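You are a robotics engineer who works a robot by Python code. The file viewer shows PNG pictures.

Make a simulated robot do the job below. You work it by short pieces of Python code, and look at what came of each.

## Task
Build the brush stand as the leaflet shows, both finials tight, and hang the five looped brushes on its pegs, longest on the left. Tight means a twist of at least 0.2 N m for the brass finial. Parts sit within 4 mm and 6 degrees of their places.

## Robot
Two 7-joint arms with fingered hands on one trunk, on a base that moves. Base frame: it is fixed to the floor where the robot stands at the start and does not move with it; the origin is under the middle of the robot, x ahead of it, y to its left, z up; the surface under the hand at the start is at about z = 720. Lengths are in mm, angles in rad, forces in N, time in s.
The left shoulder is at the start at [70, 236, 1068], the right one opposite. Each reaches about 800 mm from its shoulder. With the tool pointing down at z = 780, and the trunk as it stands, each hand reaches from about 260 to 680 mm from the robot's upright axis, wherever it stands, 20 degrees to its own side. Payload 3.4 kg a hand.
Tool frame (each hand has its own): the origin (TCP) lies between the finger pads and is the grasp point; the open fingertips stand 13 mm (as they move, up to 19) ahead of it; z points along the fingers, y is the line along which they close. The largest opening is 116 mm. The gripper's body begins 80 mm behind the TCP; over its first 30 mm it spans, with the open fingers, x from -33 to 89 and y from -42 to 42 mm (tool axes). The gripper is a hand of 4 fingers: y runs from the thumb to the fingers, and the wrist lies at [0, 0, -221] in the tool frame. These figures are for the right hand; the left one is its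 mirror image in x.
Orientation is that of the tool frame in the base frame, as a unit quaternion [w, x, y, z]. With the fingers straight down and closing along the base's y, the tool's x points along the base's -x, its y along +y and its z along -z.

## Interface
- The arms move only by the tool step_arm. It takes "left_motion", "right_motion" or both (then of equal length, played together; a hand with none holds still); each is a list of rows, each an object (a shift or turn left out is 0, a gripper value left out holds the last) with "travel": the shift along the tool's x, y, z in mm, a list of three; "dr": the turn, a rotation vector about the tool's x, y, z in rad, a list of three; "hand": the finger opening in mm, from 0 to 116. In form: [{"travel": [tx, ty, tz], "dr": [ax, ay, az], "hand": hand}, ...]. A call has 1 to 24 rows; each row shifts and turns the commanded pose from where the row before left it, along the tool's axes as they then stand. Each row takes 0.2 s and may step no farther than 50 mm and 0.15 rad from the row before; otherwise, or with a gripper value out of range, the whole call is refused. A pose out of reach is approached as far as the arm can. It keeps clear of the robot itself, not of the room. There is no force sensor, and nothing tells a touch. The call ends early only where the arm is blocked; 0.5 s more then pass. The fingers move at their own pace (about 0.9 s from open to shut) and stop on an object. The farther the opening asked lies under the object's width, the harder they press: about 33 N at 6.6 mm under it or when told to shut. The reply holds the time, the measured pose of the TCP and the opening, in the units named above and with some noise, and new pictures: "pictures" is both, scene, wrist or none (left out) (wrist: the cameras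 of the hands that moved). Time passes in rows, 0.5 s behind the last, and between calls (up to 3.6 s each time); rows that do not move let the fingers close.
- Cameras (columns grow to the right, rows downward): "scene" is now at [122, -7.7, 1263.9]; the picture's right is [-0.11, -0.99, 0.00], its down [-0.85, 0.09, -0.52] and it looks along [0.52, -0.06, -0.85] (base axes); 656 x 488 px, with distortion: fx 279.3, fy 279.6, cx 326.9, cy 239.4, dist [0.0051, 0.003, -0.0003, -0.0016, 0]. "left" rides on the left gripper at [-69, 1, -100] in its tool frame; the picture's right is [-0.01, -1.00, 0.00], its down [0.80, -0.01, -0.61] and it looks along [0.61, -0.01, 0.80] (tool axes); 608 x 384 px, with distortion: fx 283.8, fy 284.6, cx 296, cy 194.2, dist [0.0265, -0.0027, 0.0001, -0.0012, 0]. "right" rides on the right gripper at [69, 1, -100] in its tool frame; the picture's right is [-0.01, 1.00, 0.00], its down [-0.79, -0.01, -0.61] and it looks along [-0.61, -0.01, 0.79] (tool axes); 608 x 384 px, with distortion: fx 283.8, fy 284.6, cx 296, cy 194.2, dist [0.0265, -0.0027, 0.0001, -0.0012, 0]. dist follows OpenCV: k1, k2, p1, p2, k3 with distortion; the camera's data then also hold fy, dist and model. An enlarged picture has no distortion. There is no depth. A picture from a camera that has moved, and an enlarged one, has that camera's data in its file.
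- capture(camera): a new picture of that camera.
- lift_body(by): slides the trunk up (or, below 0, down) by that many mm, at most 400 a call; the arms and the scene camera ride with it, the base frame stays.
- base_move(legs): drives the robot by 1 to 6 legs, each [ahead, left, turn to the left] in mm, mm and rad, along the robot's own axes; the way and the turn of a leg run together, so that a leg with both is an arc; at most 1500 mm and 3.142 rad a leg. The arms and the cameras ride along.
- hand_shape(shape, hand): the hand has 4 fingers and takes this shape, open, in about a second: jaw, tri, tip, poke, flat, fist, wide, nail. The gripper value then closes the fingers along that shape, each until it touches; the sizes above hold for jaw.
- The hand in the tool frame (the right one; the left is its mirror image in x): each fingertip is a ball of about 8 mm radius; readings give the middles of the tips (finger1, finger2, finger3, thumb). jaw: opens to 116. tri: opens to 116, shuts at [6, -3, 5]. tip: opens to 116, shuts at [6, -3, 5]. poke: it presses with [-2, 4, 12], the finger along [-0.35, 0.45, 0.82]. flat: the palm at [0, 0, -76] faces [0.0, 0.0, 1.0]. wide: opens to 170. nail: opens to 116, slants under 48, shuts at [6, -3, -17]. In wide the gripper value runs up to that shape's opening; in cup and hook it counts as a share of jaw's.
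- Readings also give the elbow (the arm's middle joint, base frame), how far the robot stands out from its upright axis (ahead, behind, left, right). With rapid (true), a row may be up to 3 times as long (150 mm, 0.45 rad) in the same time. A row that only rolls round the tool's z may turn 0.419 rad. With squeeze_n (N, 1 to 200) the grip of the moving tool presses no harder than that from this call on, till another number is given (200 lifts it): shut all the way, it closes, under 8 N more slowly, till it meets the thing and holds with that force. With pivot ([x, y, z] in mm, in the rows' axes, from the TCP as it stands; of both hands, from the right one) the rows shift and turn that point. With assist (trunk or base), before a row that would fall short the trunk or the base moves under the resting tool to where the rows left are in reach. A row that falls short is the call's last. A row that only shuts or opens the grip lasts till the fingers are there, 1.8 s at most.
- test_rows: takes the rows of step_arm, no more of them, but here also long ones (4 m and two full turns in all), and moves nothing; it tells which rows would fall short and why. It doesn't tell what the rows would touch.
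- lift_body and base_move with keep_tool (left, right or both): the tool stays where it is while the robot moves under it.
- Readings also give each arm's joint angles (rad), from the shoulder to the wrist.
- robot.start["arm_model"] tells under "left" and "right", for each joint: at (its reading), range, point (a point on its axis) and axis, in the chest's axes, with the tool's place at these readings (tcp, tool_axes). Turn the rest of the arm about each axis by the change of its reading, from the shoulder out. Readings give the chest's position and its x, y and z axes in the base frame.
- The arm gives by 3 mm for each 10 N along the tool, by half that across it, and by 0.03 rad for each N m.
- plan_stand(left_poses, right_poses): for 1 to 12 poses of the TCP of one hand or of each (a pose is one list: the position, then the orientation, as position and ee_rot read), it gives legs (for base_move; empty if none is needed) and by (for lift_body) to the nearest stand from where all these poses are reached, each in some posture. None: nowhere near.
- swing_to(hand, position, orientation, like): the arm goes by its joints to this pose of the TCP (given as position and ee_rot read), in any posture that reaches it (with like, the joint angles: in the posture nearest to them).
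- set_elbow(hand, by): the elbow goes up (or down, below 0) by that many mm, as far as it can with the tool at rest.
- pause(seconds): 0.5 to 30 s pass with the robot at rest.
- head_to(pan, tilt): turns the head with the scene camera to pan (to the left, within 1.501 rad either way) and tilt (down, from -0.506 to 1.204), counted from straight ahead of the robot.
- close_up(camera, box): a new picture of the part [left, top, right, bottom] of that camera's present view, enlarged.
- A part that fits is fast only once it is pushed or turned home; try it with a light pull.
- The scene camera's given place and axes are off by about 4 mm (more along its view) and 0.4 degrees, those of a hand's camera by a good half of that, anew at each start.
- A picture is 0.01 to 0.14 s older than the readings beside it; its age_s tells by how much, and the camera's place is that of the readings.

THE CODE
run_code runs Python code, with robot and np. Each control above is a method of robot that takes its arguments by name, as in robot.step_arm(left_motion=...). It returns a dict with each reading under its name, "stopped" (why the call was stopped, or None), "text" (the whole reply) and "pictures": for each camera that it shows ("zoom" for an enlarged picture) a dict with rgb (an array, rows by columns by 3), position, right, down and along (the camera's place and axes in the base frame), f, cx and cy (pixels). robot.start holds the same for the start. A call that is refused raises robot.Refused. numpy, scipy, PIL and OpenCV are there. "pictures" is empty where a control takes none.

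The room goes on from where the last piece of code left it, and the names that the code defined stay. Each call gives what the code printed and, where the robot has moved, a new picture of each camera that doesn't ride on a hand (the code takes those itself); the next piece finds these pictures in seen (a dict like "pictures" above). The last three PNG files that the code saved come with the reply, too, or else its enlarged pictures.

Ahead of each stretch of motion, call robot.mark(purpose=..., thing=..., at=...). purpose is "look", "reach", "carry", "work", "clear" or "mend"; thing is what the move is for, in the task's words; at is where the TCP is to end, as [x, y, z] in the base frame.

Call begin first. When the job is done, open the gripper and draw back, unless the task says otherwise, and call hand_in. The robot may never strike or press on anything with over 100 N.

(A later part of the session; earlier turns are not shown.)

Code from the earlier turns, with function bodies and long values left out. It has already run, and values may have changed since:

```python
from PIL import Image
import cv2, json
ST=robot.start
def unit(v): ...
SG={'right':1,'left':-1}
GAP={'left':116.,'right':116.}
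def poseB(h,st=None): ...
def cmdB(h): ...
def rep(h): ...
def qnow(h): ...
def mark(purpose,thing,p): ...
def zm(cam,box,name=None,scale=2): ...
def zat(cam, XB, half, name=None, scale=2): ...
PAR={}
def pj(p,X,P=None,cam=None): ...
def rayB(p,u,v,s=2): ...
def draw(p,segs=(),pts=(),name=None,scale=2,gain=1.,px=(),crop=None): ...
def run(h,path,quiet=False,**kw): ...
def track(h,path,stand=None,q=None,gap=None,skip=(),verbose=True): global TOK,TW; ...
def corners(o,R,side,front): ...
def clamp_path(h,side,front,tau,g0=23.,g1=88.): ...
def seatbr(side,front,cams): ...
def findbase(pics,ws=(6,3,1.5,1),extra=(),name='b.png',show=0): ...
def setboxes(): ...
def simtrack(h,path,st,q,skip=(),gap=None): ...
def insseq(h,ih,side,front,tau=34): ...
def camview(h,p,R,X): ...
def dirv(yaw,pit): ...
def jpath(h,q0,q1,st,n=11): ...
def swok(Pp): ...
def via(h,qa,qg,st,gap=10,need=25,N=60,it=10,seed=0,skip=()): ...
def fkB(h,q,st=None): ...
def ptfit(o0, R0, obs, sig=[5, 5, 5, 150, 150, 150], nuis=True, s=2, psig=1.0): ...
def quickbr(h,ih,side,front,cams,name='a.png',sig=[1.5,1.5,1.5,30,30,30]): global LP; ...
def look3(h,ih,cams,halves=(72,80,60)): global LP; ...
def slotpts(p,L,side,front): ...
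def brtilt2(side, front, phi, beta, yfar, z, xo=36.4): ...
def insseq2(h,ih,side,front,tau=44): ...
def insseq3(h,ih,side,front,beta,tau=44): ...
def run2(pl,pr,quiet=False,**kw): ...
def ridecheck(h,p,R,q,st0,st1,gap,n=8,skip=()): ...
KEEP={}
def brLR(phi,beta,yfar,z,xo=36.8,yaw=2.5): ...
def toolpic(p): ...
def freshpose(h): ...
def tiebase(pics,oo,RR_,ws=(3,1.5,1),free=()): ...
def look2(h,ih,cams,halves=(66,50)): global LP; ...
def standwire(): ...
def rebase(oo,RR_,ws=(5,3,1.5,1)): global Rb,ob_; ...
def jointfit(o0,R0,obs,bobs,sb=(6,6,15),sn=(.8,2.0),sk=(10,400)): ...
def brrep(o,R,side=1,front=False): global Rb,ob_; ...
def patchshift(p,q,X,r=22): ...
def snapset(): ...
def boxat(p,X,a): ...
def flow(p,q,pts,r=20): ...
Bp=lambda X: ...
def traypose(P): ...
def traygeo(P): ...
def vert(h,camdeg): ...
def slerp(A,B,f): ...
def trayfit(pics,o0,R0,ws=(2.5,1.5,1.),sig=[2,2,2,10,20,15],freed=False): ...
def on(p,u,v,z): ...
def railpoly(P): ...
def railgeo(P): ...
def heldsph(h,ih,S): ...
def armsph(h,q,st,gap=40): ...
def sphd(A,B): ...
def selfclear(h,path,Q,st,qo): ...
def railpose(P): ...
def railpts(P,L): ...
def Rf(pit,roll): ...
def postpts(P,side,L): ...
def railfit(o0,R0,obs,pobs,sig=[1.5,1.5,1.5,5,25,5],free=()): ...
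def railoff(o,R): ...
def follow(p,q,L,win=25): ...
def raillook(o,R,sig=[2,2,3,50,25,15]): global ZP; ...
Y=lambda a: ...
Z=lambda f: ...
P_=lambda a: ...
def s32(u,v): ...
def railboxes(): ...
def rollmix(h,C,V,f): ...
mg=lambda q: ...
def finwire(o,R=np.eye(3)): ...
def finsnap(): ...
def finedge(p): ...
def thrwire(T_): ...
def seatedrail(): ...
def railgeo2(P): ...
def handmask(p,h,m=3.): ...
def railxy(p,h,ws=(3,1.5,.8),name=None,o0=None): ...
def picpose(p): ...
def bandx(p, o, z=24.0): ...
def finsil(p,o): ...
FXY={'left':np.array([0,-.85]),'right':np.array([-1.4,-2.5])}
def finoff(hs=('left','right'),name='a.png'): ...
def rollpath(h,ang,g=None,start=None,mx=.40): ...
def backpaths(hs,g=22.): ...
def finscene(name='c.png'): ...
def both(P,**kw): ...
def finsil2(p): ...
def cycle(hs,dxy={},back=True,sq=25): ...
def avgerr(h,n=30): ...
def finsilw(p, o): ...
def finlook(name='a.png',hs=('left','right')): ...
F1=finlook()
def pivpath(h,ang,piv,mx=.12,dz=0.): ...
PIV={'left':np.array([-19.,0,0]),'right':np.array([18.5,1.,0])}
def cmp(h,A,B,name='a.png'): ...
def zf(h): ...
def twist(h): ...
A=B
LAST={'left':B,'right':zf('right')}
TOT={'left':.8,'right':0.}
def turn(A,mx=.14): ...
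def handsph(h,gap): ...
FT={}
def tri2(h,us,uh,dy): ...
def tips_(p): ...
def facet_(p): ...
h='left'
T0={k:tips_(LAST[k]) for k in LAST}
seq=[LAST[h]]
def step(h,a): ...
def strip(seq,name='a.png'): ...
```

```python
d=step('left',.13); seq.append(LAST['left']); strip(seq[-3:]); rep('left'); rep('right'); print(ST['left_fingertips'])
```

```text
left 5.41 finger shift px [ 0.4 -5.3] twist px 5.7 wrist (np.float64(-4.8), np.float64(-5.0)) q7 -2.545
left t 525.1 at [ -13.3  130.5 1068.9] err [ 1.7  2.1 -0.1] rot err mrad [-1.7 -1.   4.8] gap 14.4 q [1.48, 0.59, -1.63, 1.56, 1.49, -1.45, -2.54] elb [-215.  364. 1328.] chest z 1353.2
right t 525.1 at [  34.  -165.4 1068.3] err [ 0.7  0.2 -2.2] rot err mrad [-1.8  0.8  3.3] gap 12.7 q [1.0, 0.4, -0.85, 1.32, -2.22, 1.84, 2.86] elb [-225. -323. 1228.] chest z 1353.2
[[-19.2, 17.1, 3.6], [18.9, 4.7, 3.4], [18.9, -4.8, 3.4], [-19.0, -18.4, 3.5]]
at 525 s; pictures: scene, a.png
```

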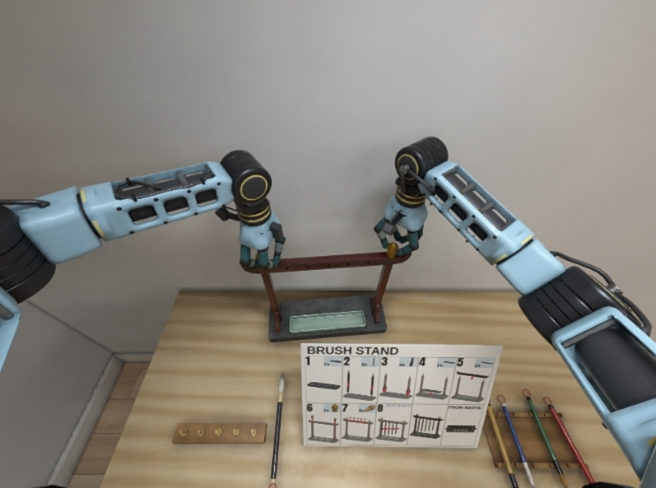

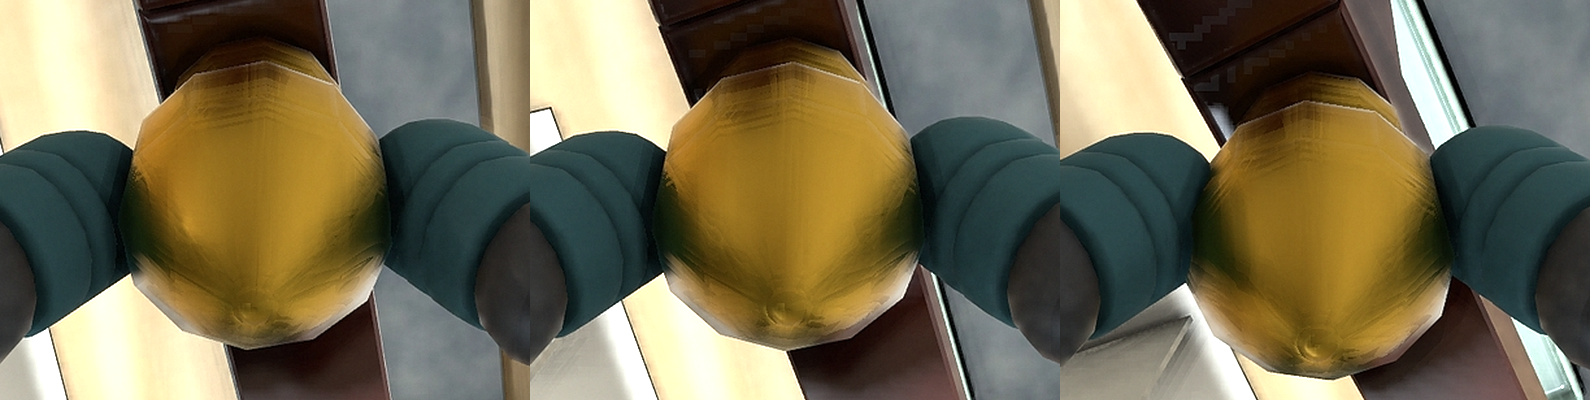

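```python
h='right'; c,C=cmdB(h); g0=GAP[h]; GAP[h]=44.; PR=[[c,C,44.]]+pivpath(h,-5.0,PIV[h],mx=.30,dz=0.); GAP[h]=g0
track(h,PR,skip=('postL','postR')); assert TOK and TW>4
h='left'; c,C=cmdB(h); t=np.array([-8.5,145.7,1069.3]); PL=[[c,C,44.]]+[[c+f*(t-c),C,g] for f,g in ((.15,44.),(.5,44.),(.85,34.),(1,22.))]
track(h,PL,skip=('postL','postR')); assert TOK and TW>2
print(len(PR),len(PL))
mark('work','right brass finial',PR[-1][0])
run2(PL,PR,rapid=True)
ims=[]
for h,box,off in (('left',[206,110,386,224],0),('right',[196,70,396,196],19)):
    p=zm(h,box); t,T=picpose(p); foot=t+T@np.r_[FXY[h]+[off*SG[h],0],t[2]-1041.7]; ims.append(draw(p,px=finsilw(p,foot),scale=1.6,gain=1.5))
Image.fromarray(np.hstack(ims)).save('a.png')
```

```text
track 19 rows; ik fails [] end q [1.27, 0.61, -1.33, 1.45, -1.82, 1.6, -1.96] {'wall': (16, 'hand', 3), 'rail0': (8, 'hand', 0), 'rail1': (16, 'hand', 0), 'rail2': (18, 'hand', 10)}
  track 5 rows; ik fails [] end q [1.48, 0.62, -1.63, 1.54, 1.49, -1.45, -2.6] {'rail3': (17, 'hand', 0), 'rail4': (14, 'hand', 0), 'rail5': (7, 'hand', 3)}
19 5
left t 530.9 at [  -7.9  145.6 1068.4] err [ 0.6 -0.1 -0.9] rot err mrad [-1.   1.7 -0.9] gap 22.7 q [1.47, 0.62, -1.62, 1.54, 1.49, -1.46, -2.6] elb [-217.  369. 1328.] chest z 1353.1
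right t 530.9 at [  12.5 -168.8 1070.3] err [ 0.8  1.7 -0.2] rot err mrad [-5.1 -3.1  0.2] gap 43.4 q [1.29, 0.61, -1.35, 1.46, -1.82, 1.6, -1.95] elb [-221. -368. 1293.] chest z 1353.1
at 531 s; pictures: scene, a.png
```

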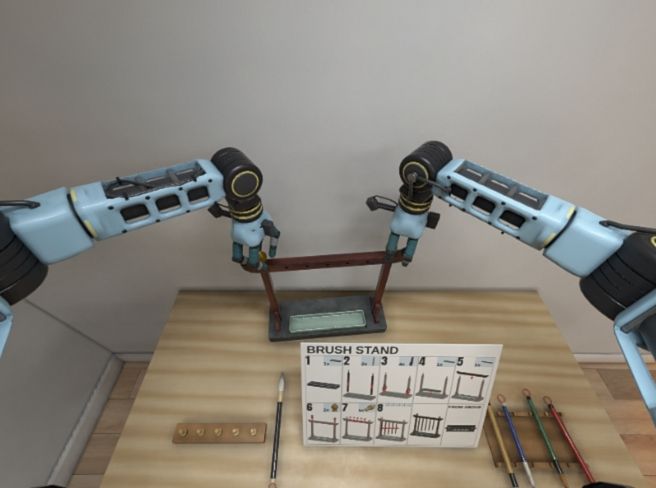

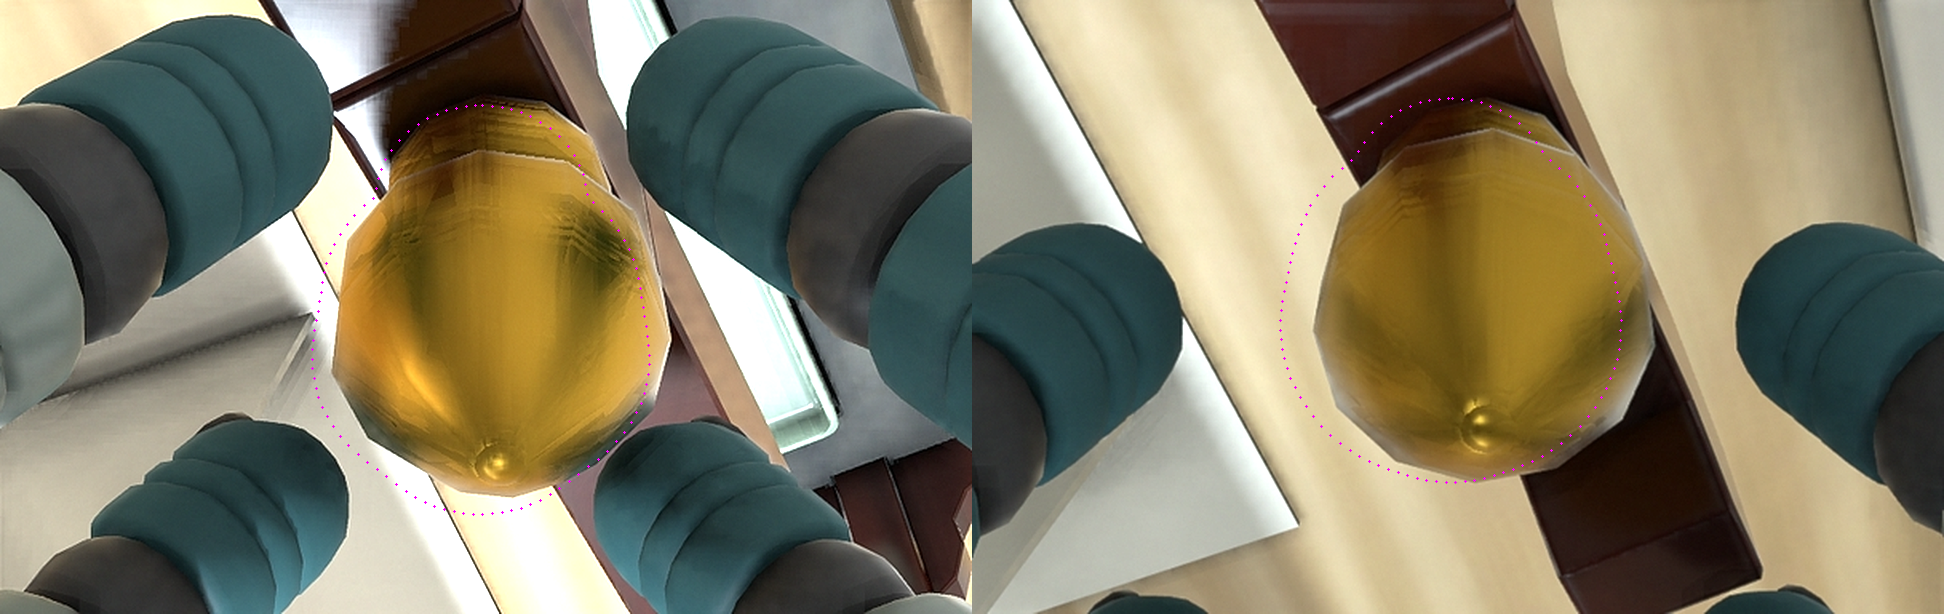

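```python
P={}
for h,dy in (('left',-1.3),('right',.9)):
    c,C=cmdB(h); c=c+C@[0,dy,0]; P[h]=[[c,C,12. if h=='left' else 28.],[c,C,0.]]+[[c,C,0.]]*3
both(P,squeeze_n=28,quiet=True); h='right'; print(ST[h+'_fingertips'])
step_=step
run(h,pivpath(h,1.2,PIV[h],mx=.14),quiet=True); TOT[h]+=1.2; LAST[h]=zf(h); seq=[LAST[h]]; print(tips_(LAST[h]),T0[h],twist(h),ST[h+'_fingertips'])
strip(seq)
```

```text
[[18.7, 20.5, 4.2], [-19.0, 4.2, 3.1], [-18.4, -4.6, 3.0], [18.5, -16.1, 4.1]]
[147.5 145. ] [151.8 144.8] (np.float64(0.7), np.float64(2.9)) [[18.7, 20.5, 4.2], [-19.0, 4.2, 3.1], [-18.4, -4.6, 3.0], [18.5, -16.1, 4.1]]
at 536 s; pictures: scene, a.png
```

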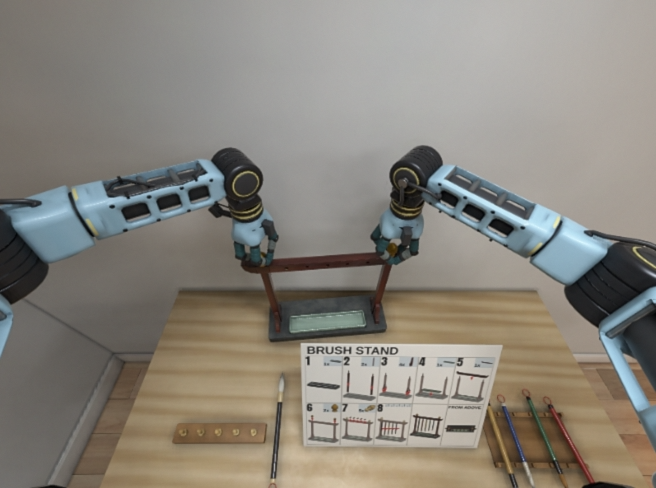

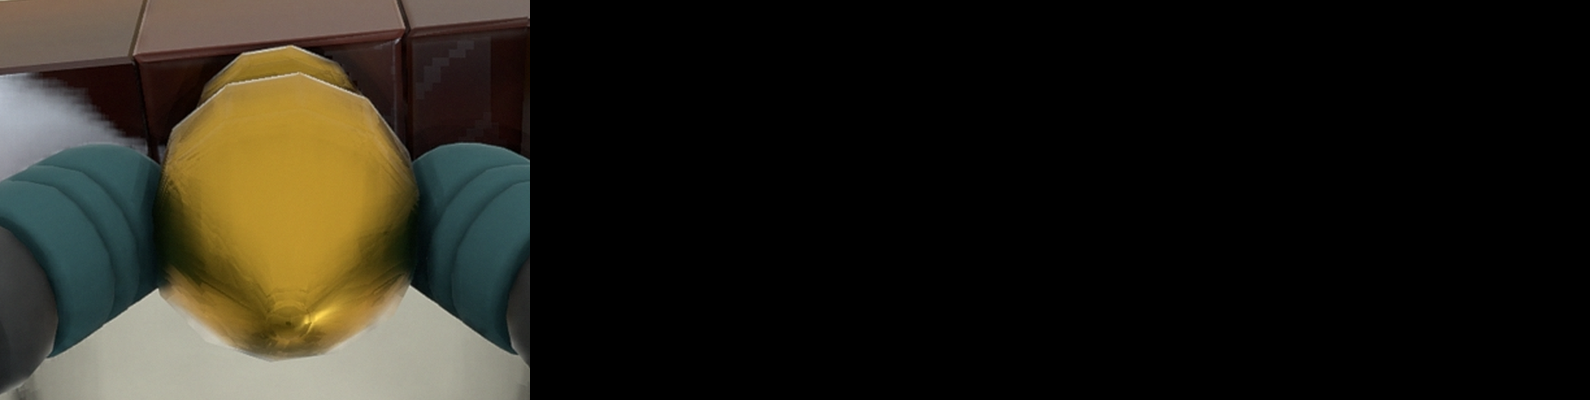

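```python
h='right'; T0[h]=tips_(LAST[h]); PIV[h]=np.array([18.5,2.,0])
for i in range(8):
    if qnow(h)[6]>2.45: break
    d=step(h,.42); seq.append(LAST[h]); w=np.mean(twist(h))
    if not (abs(d)<7 and w>-5): break
strip(seq[-6:])
```

```text
right 4.72 finger shift px [-0.2  0. ] twist px -0.2 wrist (np.float64(-4.3), np.float64(-2.3)) q7 -0.295
right 5.14 finger shift px [-0.5  0.8] twist px -1.3 wrist (np.float64(-0.1), np.float64(-0.5)) q7 0.112
right 5.56 finger shift px [0.5 1.1] twist px -0.6 wrist (np.float64(0.1), np.float64(-1.1)) q7 0.504
right 5.98 finger shift px [0.8 0.2] twist px 0.6 wrist (np.float64(3.4), np.float64(6.6)) q7 0.895
right 6.4 finger shift px [0.8 0.3] twist px 0.5 wrist (np.float64(-1.0), np.float64(-1.5)) q7 1.271
right 6.82 finger shift px [0.7 0.7] twist px 0.0 wrist (np.float64(5.5), np.float64(5.9)) q7 1.663
right 7.24 finger shift px [0.1 0.3] twist px -0.2 wrist (np.float64(1.0), np.float64(5.8)) q7 2.054
right 7.66 finger shift px [-0.4 -0.1] twist px -0.3 wrist (np.float64(4.4), np.float64(3.8)) q7 2.452
at 546 s; pictures: scene, a.png
```

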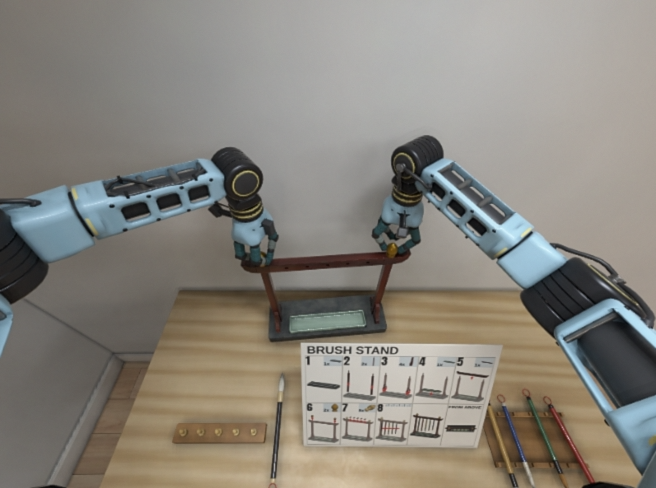

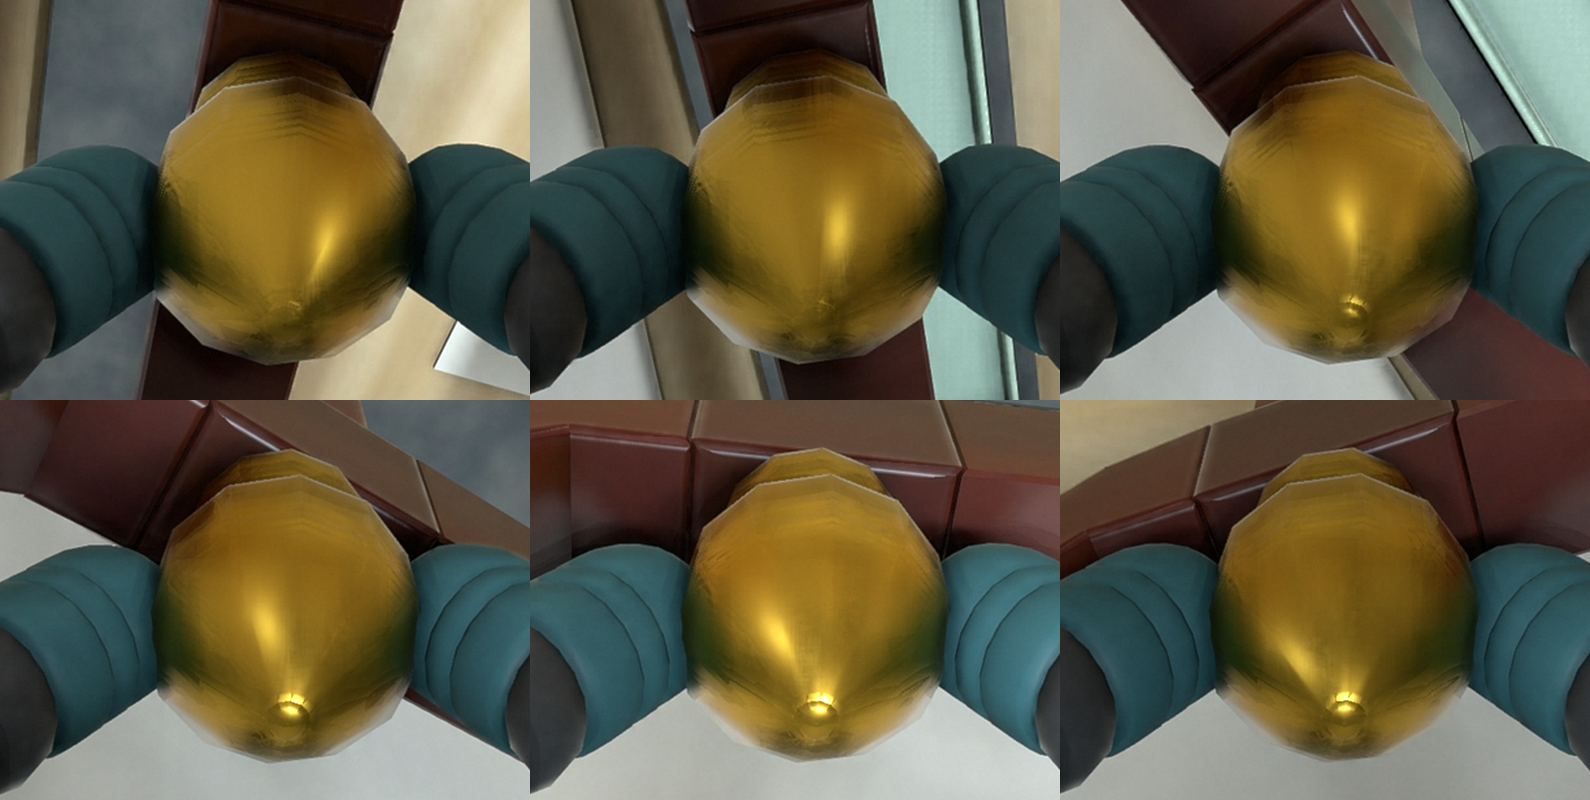

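```python
def footpics(h,name='a.png'):
    t,T=poseB(h); ax=t+T@PIV[h]; ax[2]=1041.7
    ps=zat('scene',ax,20); ph=zm(h,[250,68,350,131]); u=pj(ps,ax)[0]; x0,y0=int(u[0]*8-400),int(u[1]*8-250); FT[h]=(ps,ph,ax,(x0,y0))
    a=cv2.resize(np.clip(ps['rgb']*1.7,0,255).astype(np.uint8),None,fx=8,fy=8,interpolation=cv2.INTER_CUBIC)[y0:y0+600,x0:x0+800]
    b=cv2.resize(np.clip(ph['rgb']*1.7,0,255).astype(np.uint8),None,fx=1.5625,fy=1.5625,interpolation=cv2.INTER_CUBIC)[:600]
    Image.fromarray(np.hstack([a,b])).save(name)
footpics('right'); S2=finscene('c.png')
```

```text
at 546 s; pictures: a.png, c.png
```

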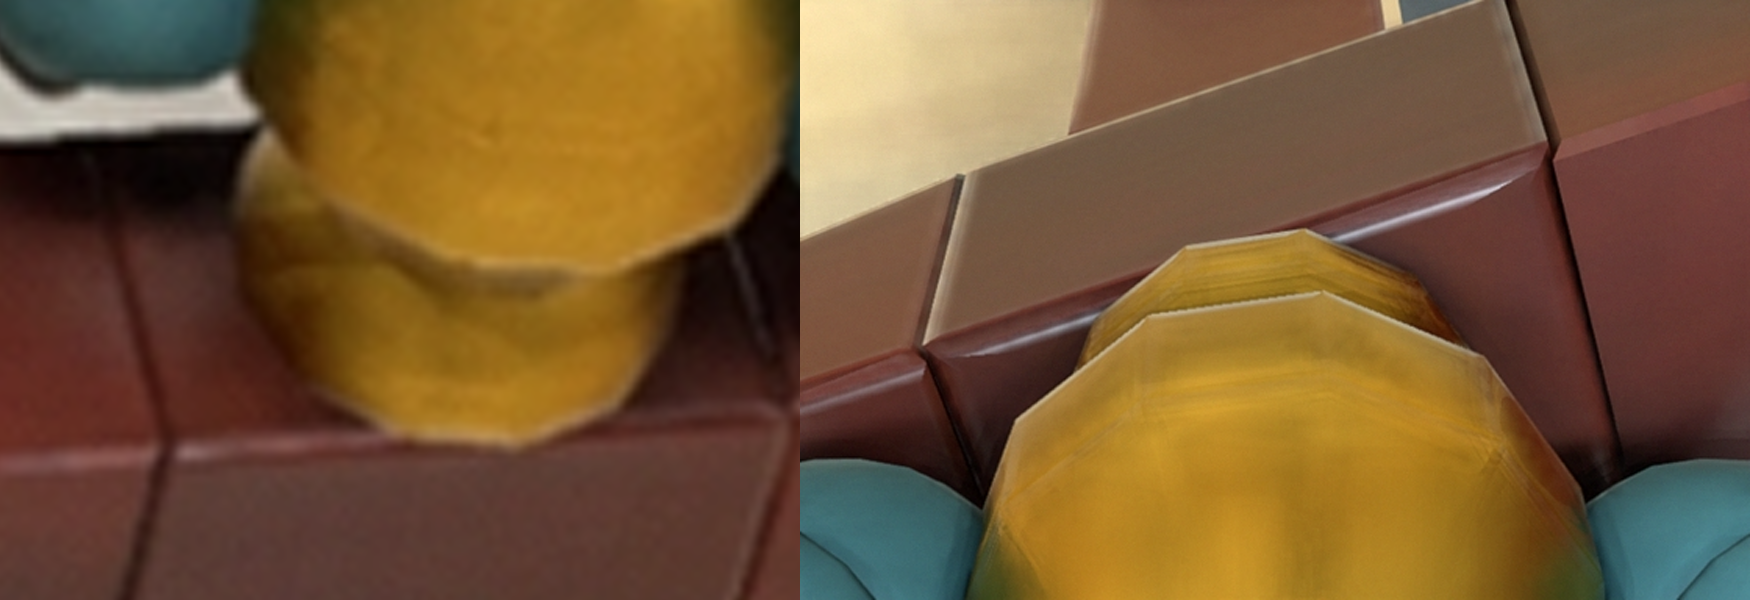

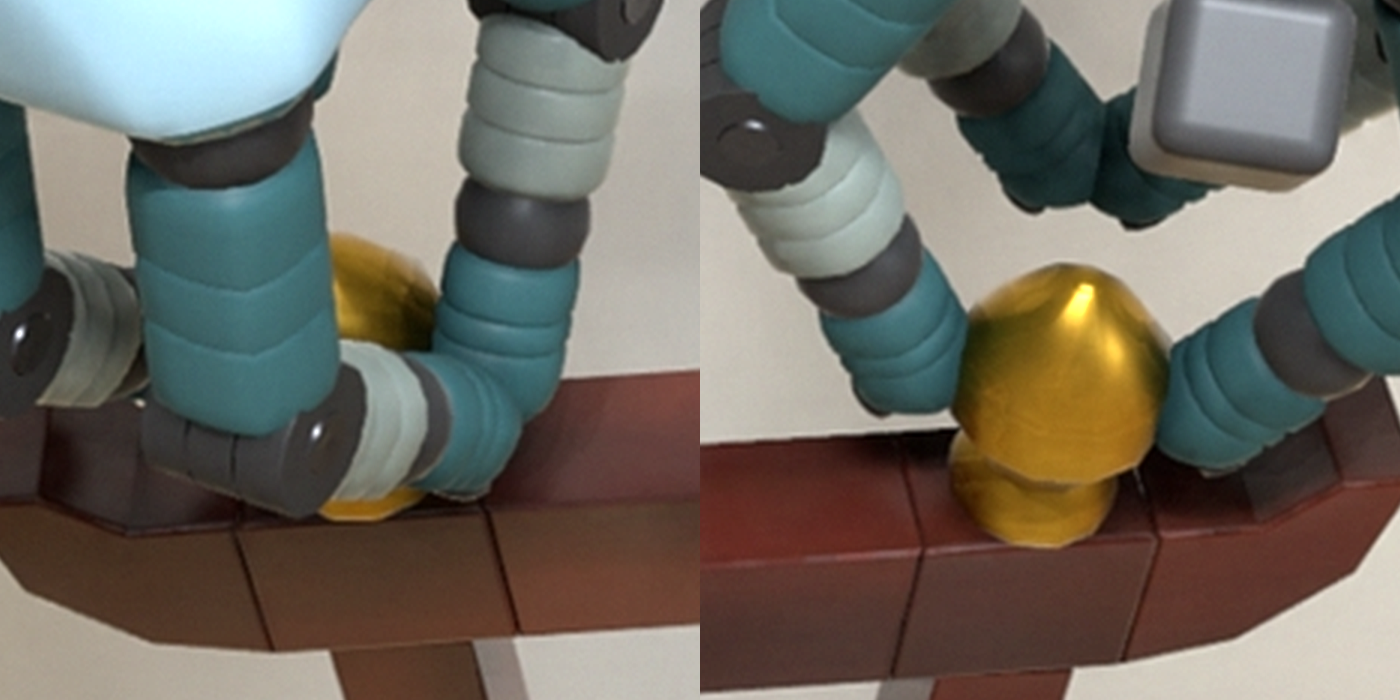

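```python
h='right'; d=step(h,.45); seq.append(LAST[h]); strip(seq[-3:])
```

```text
right 8.11 finger shift px [-0.4  0.4] twist px -0.8 wrist (np.float64(-1.2), np.float64(2.7)) q7 2.875
at 548 s; pictures: scene, a.png
```

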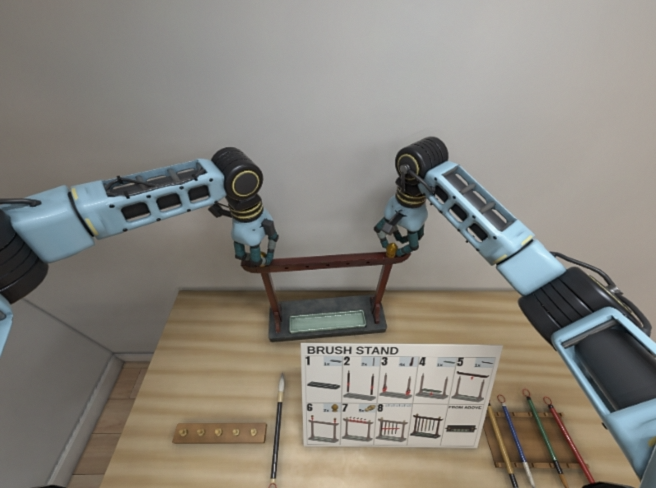

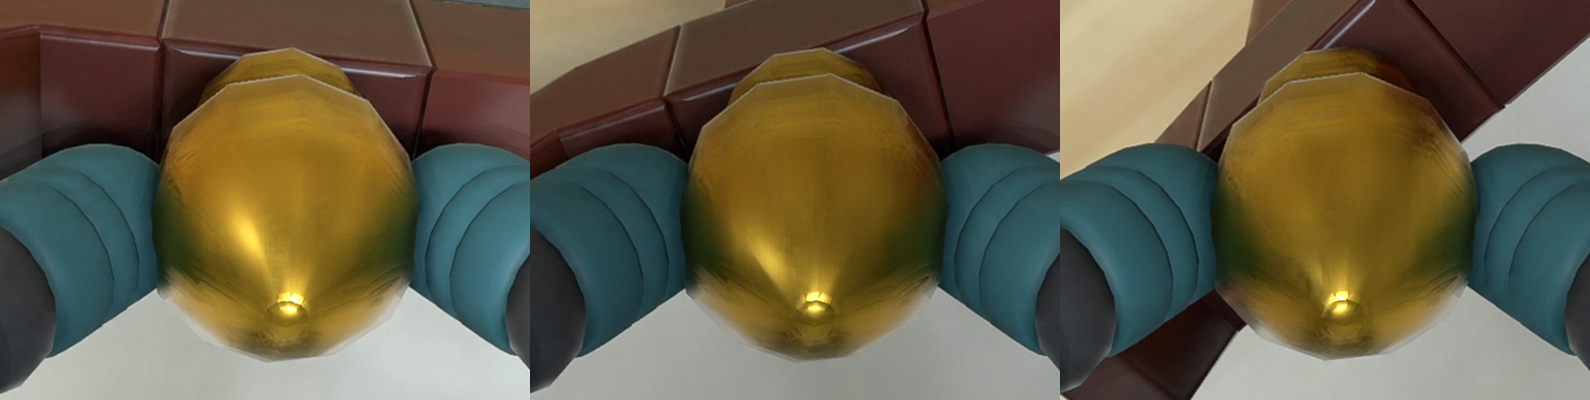

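```python
h='right'; c,C=cmdB(h); g0=GAP[h]; GAP[h]=44.; PR=[[c,C,44.]]+pivpath(h,-4.2,PIV[h],mx=.30); GAP[h]=g0
track(h,PR,skip=('postL','postR')); assert TOK and TW>4
run(h,PR,rapid=True)
p=zf(h); t,T=picpose(p); foot=t+T@np.r_[FXY[h]+[19,0],t[2]-1041.7]; draw(p,px=finsilw(p,foot),scale=1.6,gain=1.5,name='a.png');
```

```text
track 17 rows; ik fails [] end q [1.23, 0.59, -1.28, 1.49, -1.86, 1.64, -1.12] {'wall': (15, 'hand', 3), 'rail0': (8, 'hand', 0), 'rail1': (16, 'hand', 0), 'rail2': (18, 'hand', 11)}
right t 552.4 at [   3.3 -159.8 1070. ] err [ 1.1  0.4 -0.5] rot err mrad [-4.  -0.5  0.8] gap 44.8 q [1.24, 0.6, -1.29, 1.5, -1.86, 1.64, -1.11] elb [-221. -370. 1279.] chest z 1351.2
at 552 s; pictures: scene, a.png
```

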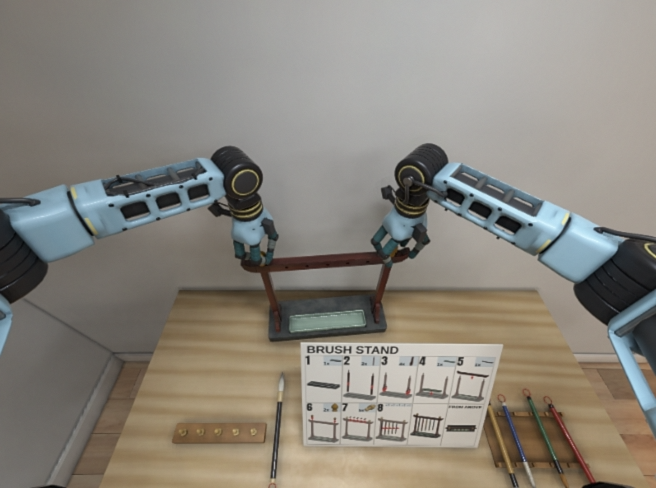

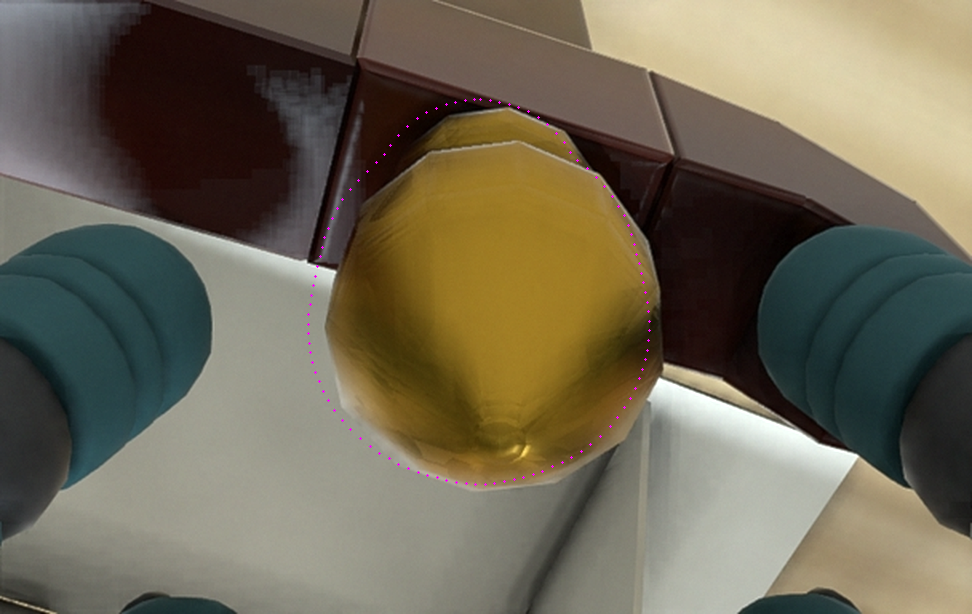

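```python
h='right'; c,C=cmdB(h); run(h,[[c,C,28.],[c,C,0.]]+[[c,C,0.]]*5,quiet=True,squeeze_n=28); LAST[h]=zf(h); seq=[LAST[h]]; T0[h]=tips_(LAST[h]); print(T0[h],twist(h),ST[h+'_fingertips']); PIV[h]=np.array([18.6,1.3,0])
for i in range(9):
    if qnow(h)[6]>2.45: break
    d=step(h,.42); seq.append(LAST[h]); w=np.mean(twist(h))
    if not (abs(d)<4 and w>-6): break
strip(seq[-6:])
```

```text
[153.7 148.5] (np.float64(-0.8), np.float64(0.7)) [[19.1, 17.6, 3.7], [-18.2, 5.6, -1.1], [-19.2, -5.3, -1.9], [18.4, -18.0, 3.2]]
right 8.53 finger shift px [ 0.2 -0.1] twist px 0.3 wrist (np.float64(0.7), np.float64(2.0)) q7 -0.677
right 8.95 finger shift px [0.3 0. ] twist px 0.3 wrist (np.float64(-5.8), np.float64(-4.2)) q7 -0.264
right 9.37 finger shift px [1.  0.1] twist px 0.9 wrist (np.float64(4.0), np.float64(3.4)) q7 0.152
right 9.79 finger shift px [2.1 0.1] twist px 2.0 wrist (np.float64(3.3), np.float64(5.8)) q7 0.539
right 10.21 finger shift px [ 3.  -0.2] twist px 3.2 wrist (np.float64(-3.9), np.float64(-2.4)) q7 0.922
right 10.63 finger shift px [-1.  0.] twist px -1.0 wrist (np.float64(-4.9), np.float64(-2.8)) q7 1.306
right 11.05 finger shift px [-1.5 -0.3] twist px -1.2 wrist (np.float64(-7.4), np.float64(-6.9)) q7 1.688
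at 564 s; pictures: scene, a.png
```

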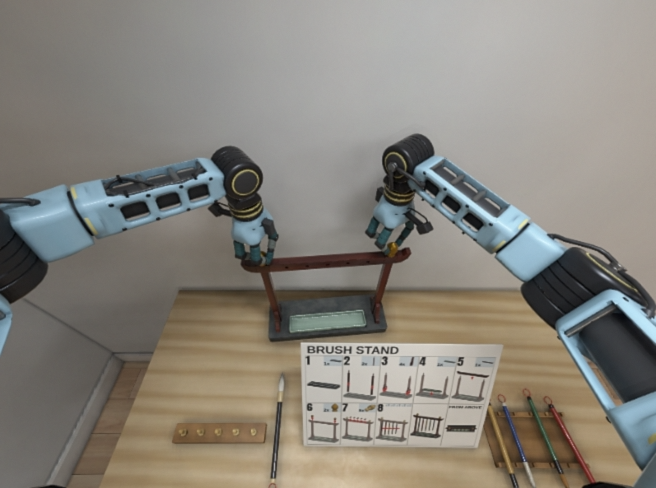

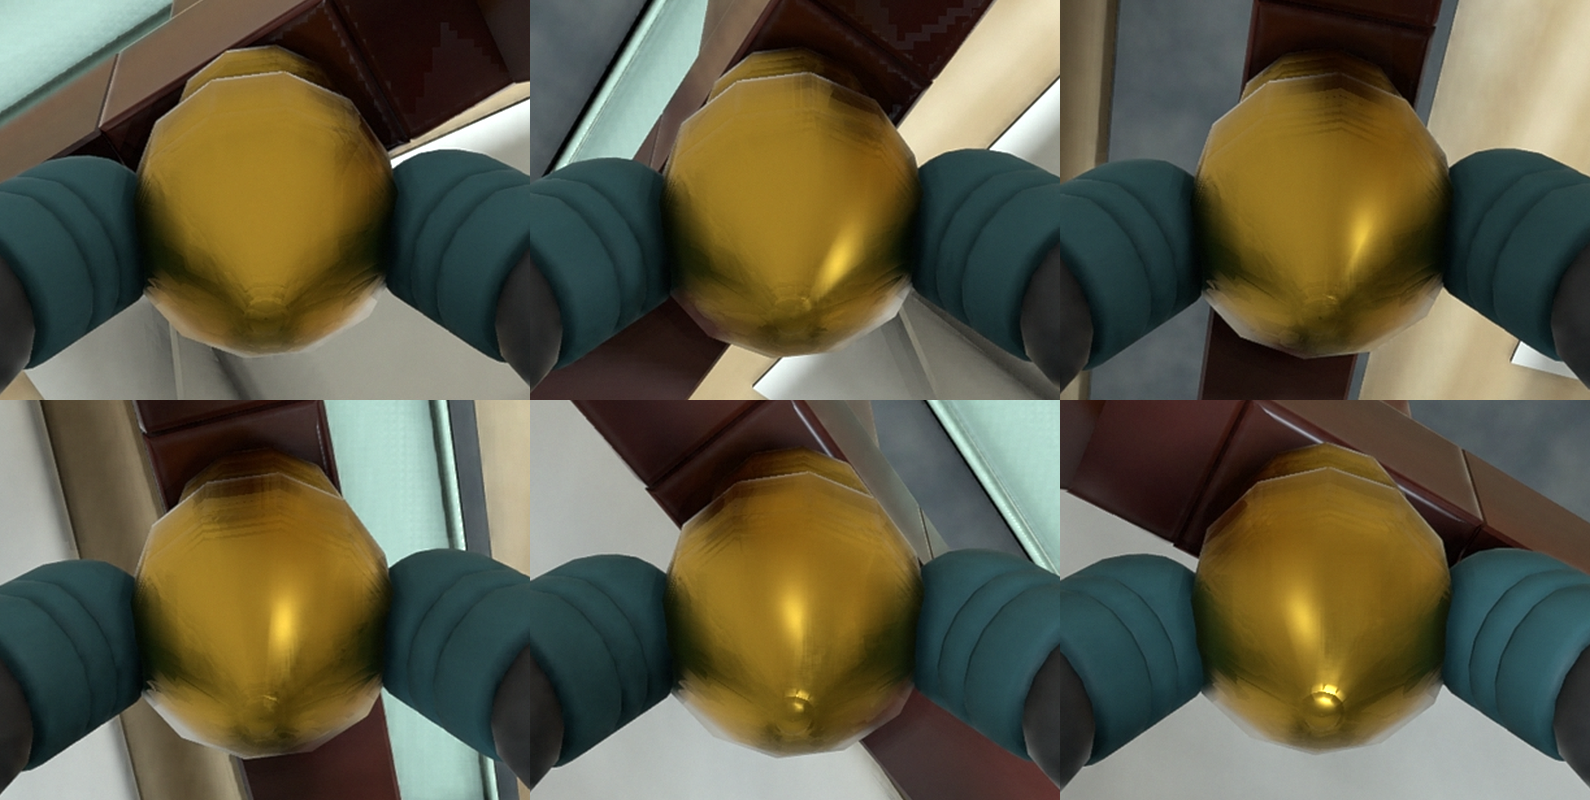

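```python
h='right'; d=step(h,.25); seq.append(LAST[h]); strip(seq[-3:]); rep(h)
```

```text
right 11.3 finger shift px [ 1.7 -0.3] twist px 2.0 wrist (np.float64(-8.0), np.float64(-6.3)) q7 1.923
right t 565.3 at [  39.3 -144.8 1070.8] err [1.4 4.4 0.3] rot err mrad [ 0.4 -4.   8. ] gap 21.9 q [1.11, 0.4, -1.01, 1.28, -2.1, 1.76, 1.92] elb [-212. -323. 1246.] chest z 1350.7
at 565 s; pictures: scene, a.png
```

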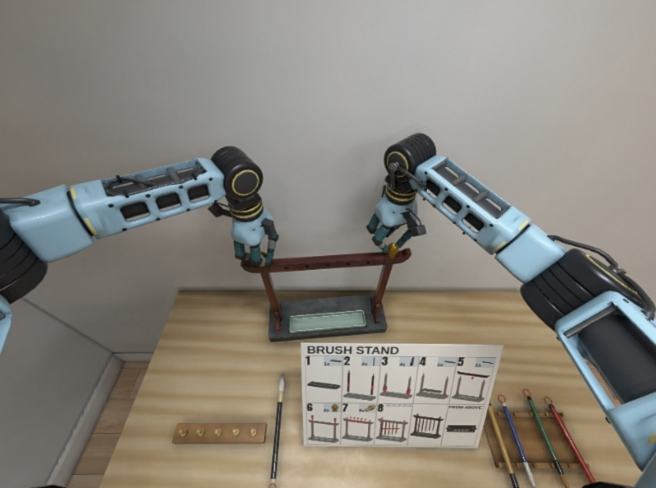

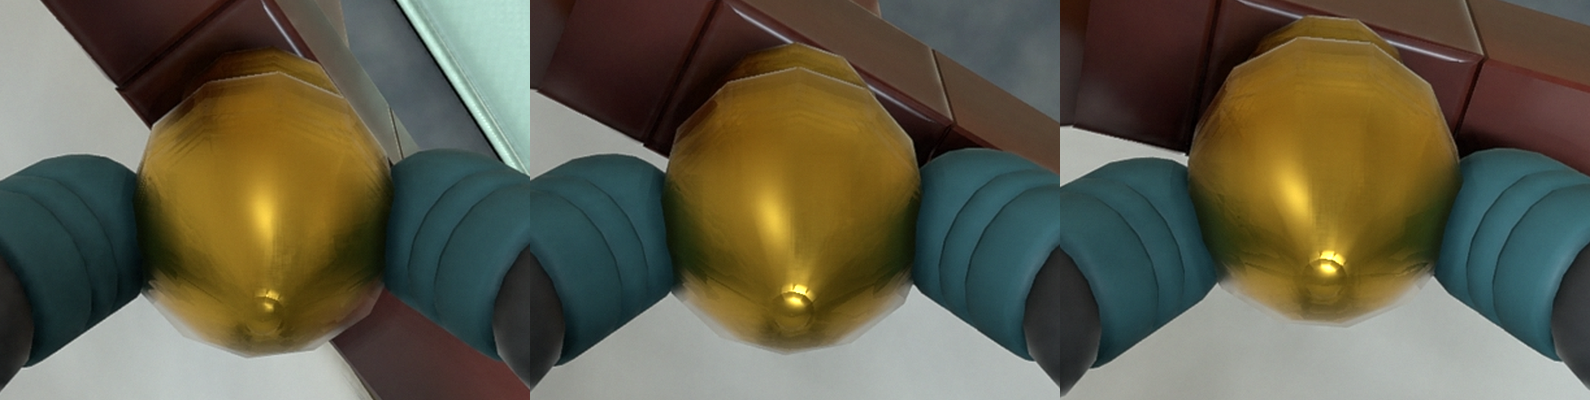

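```python
h='right'; c,C=cmdB(h); g0=GAP[h]; GAP[h]=38.; PR=[[c,C,38.]]+pivpath(h,-1.6,PIV[h],mx=.30); GAP[h]=g0
track(h,PR,skip=('postL','postR')); assert TOK and TW>4
run(h,PR,rapid=True); print(ST['left_fingertips'],ST['right_fingertips'])
p=zf(h); t,T=picpose(p); foot=t+T@np.r_[FXY[h]+[19,0],t[2]-1041.7]; draw(p,px=finsilw(p,foot),scale=1.6,gain=1.5,name='a.png'); S2=finscene('c.png')
```

```text
track 8 rows; ik fails [] end q [1.18, 0.48, -1.17, 1.4, -1.95, 1.7, 0.46] {'wall': (19, 'hand', 0), 'rail0': (8, 'hand', 0), 'rail1': (16, 'hand', 0), 'rail2': (20, 'hand', 3)}
right t 568.7 at [  14.5 -134.5 1069.8] err [ 0.1  1.9 -0.7] rot err mrad [-6.8 -2.3  2.7] gap 38.1 q [1.17, 0.47, -1.17, 1.4, -1.97, 1.7, 0.46] elb [-214. -339. 1264.] chest z 1352.0
[[-19.6, 5.9, 4.2], [19.5, 5.7, 4.2], [18.5, -5.3, 3.3], [-18.5, -3.5, 3.0]] [[19.1, 26.9, 5.1], [-18.8, 26.9, 5.3], [-18.2, -27.4, 3.8], [18.8, -26.6, 5.3]]
at 569 s; pictures: scene, a.png, c.png
```

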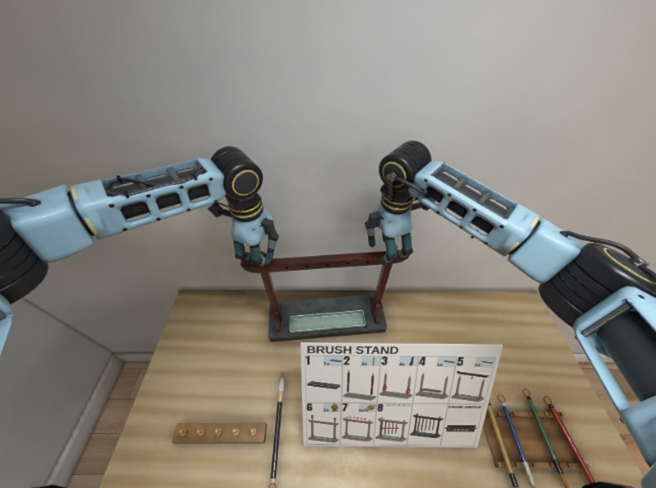

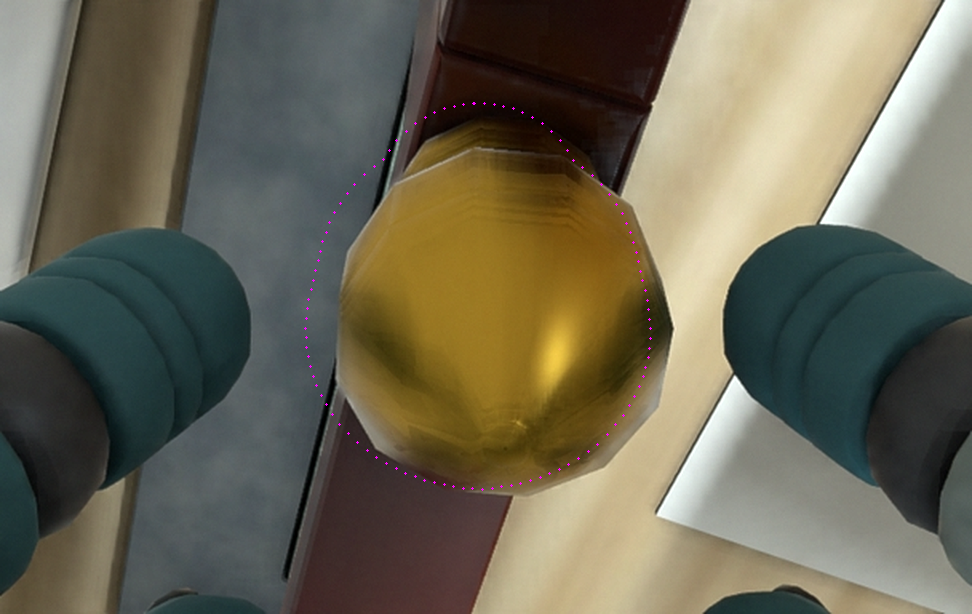

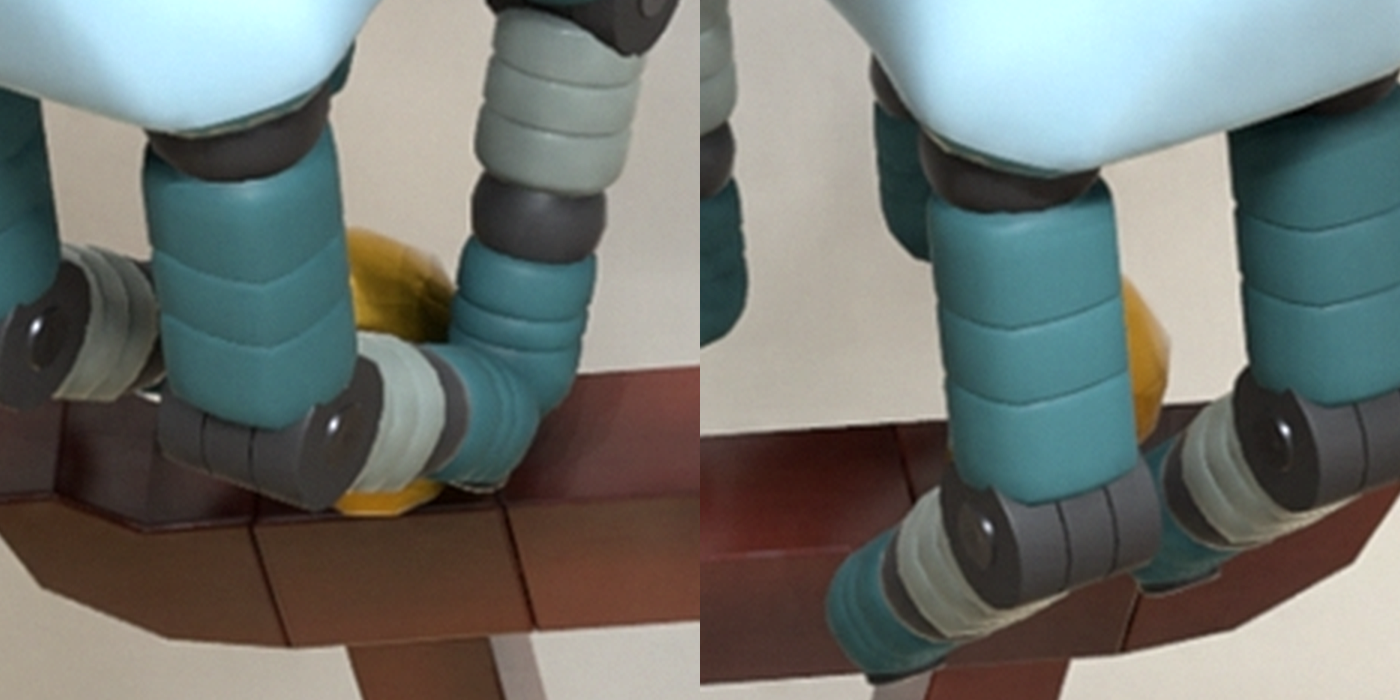

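```python
h='right'; c,C=cmdB(h); c=c+C@[-.8,1.3,1.5]; run(h,[[c,C,28.],[c,C,0.]]+[[c,C,0.]]*5,quiet=True,squeeze_n=40); LAST[h]=zf(h); seq=[LAST[h]]; T0[h]=tips_(LAST[h]); print(T0[h],twist(h),ST[h+'_fingertips']); PIV[h]=np.array([19.,0.5,0])
for i in range(2):
    d=step(h,.13); seq.append(LAST[h])
strip(seq)
```

```text
[148.3 146.6] (np.float64(0.1), np.float64(0.3)) [[19.1, 17.9, 4.1], [-18.8, 4.3, 2.5], [-18.7, -5.2, 3.0], [19.0, -17.7, 2.9]]
right 11.43 finger shift px [8.7 0. ] twist px 8.7 wrist (np.float64(-9.5), np.float64(-9.1)) q7 0.567
right 11.56 finger shift px [12.6 -0.2] twist px 12.8 wrist (np.float64(-16.2), np.float64(-11.5)) q7 0.682
at 573 s; pictures: scene, a.png
```

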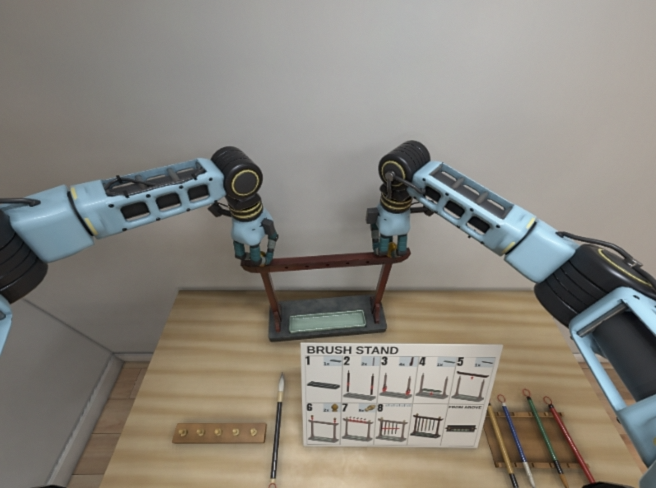

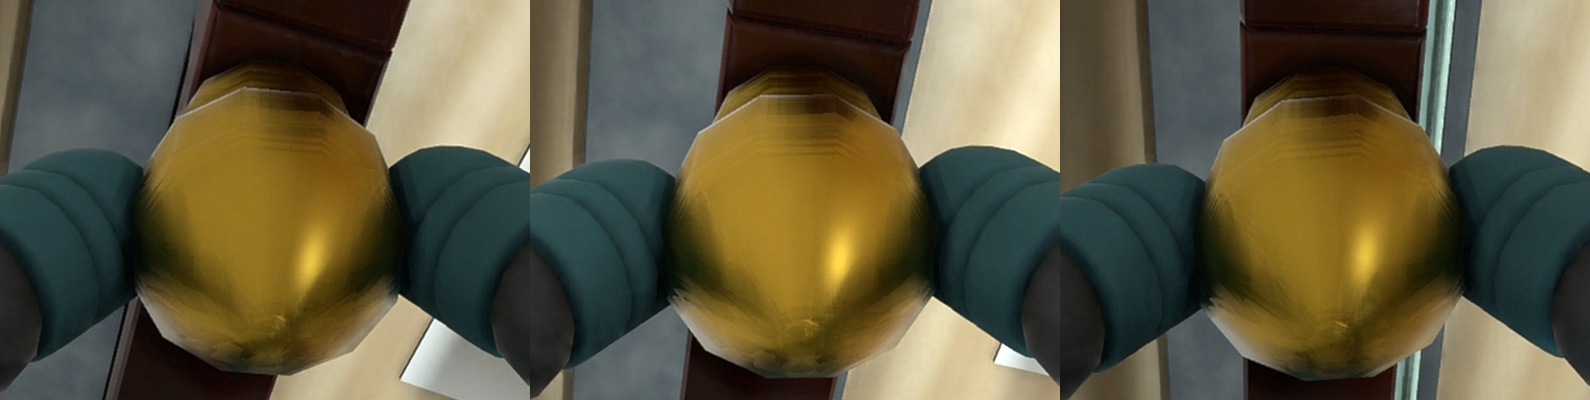

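```python
print([PAR['pt_peg%d'%i].round(1) for i in range(5)], list(KEEP)[:60])
pa=zat('scene',[-295,302,745],70); pb=zat('scene',[-295,197,745],70)
Image.fromarray(np.hstack([draw(p,scale=1.5,gain=1.2) for p in (pa,pb)])).save('a.png')
pc=zm('scene',[335,398,395,443],'b.png',2); pd=zm('scene',[365,398,455,448],'c.png',2)
```

```text
[array([-293.9,  343. ,  763.5]), array([-293.8,  301.1,  762.9]), array([-294. ,  258.9,  763.3]), array([-294.2,  216.6,  763. ]), array([-294.2,  174.8,  762.8])] ['railR', 'railL', 'rail', 'finR', 'finL', 'brushes', 'loops', 'black', 'railLcam']
at 573 s; pictures: a.png, b.png, c.png
```

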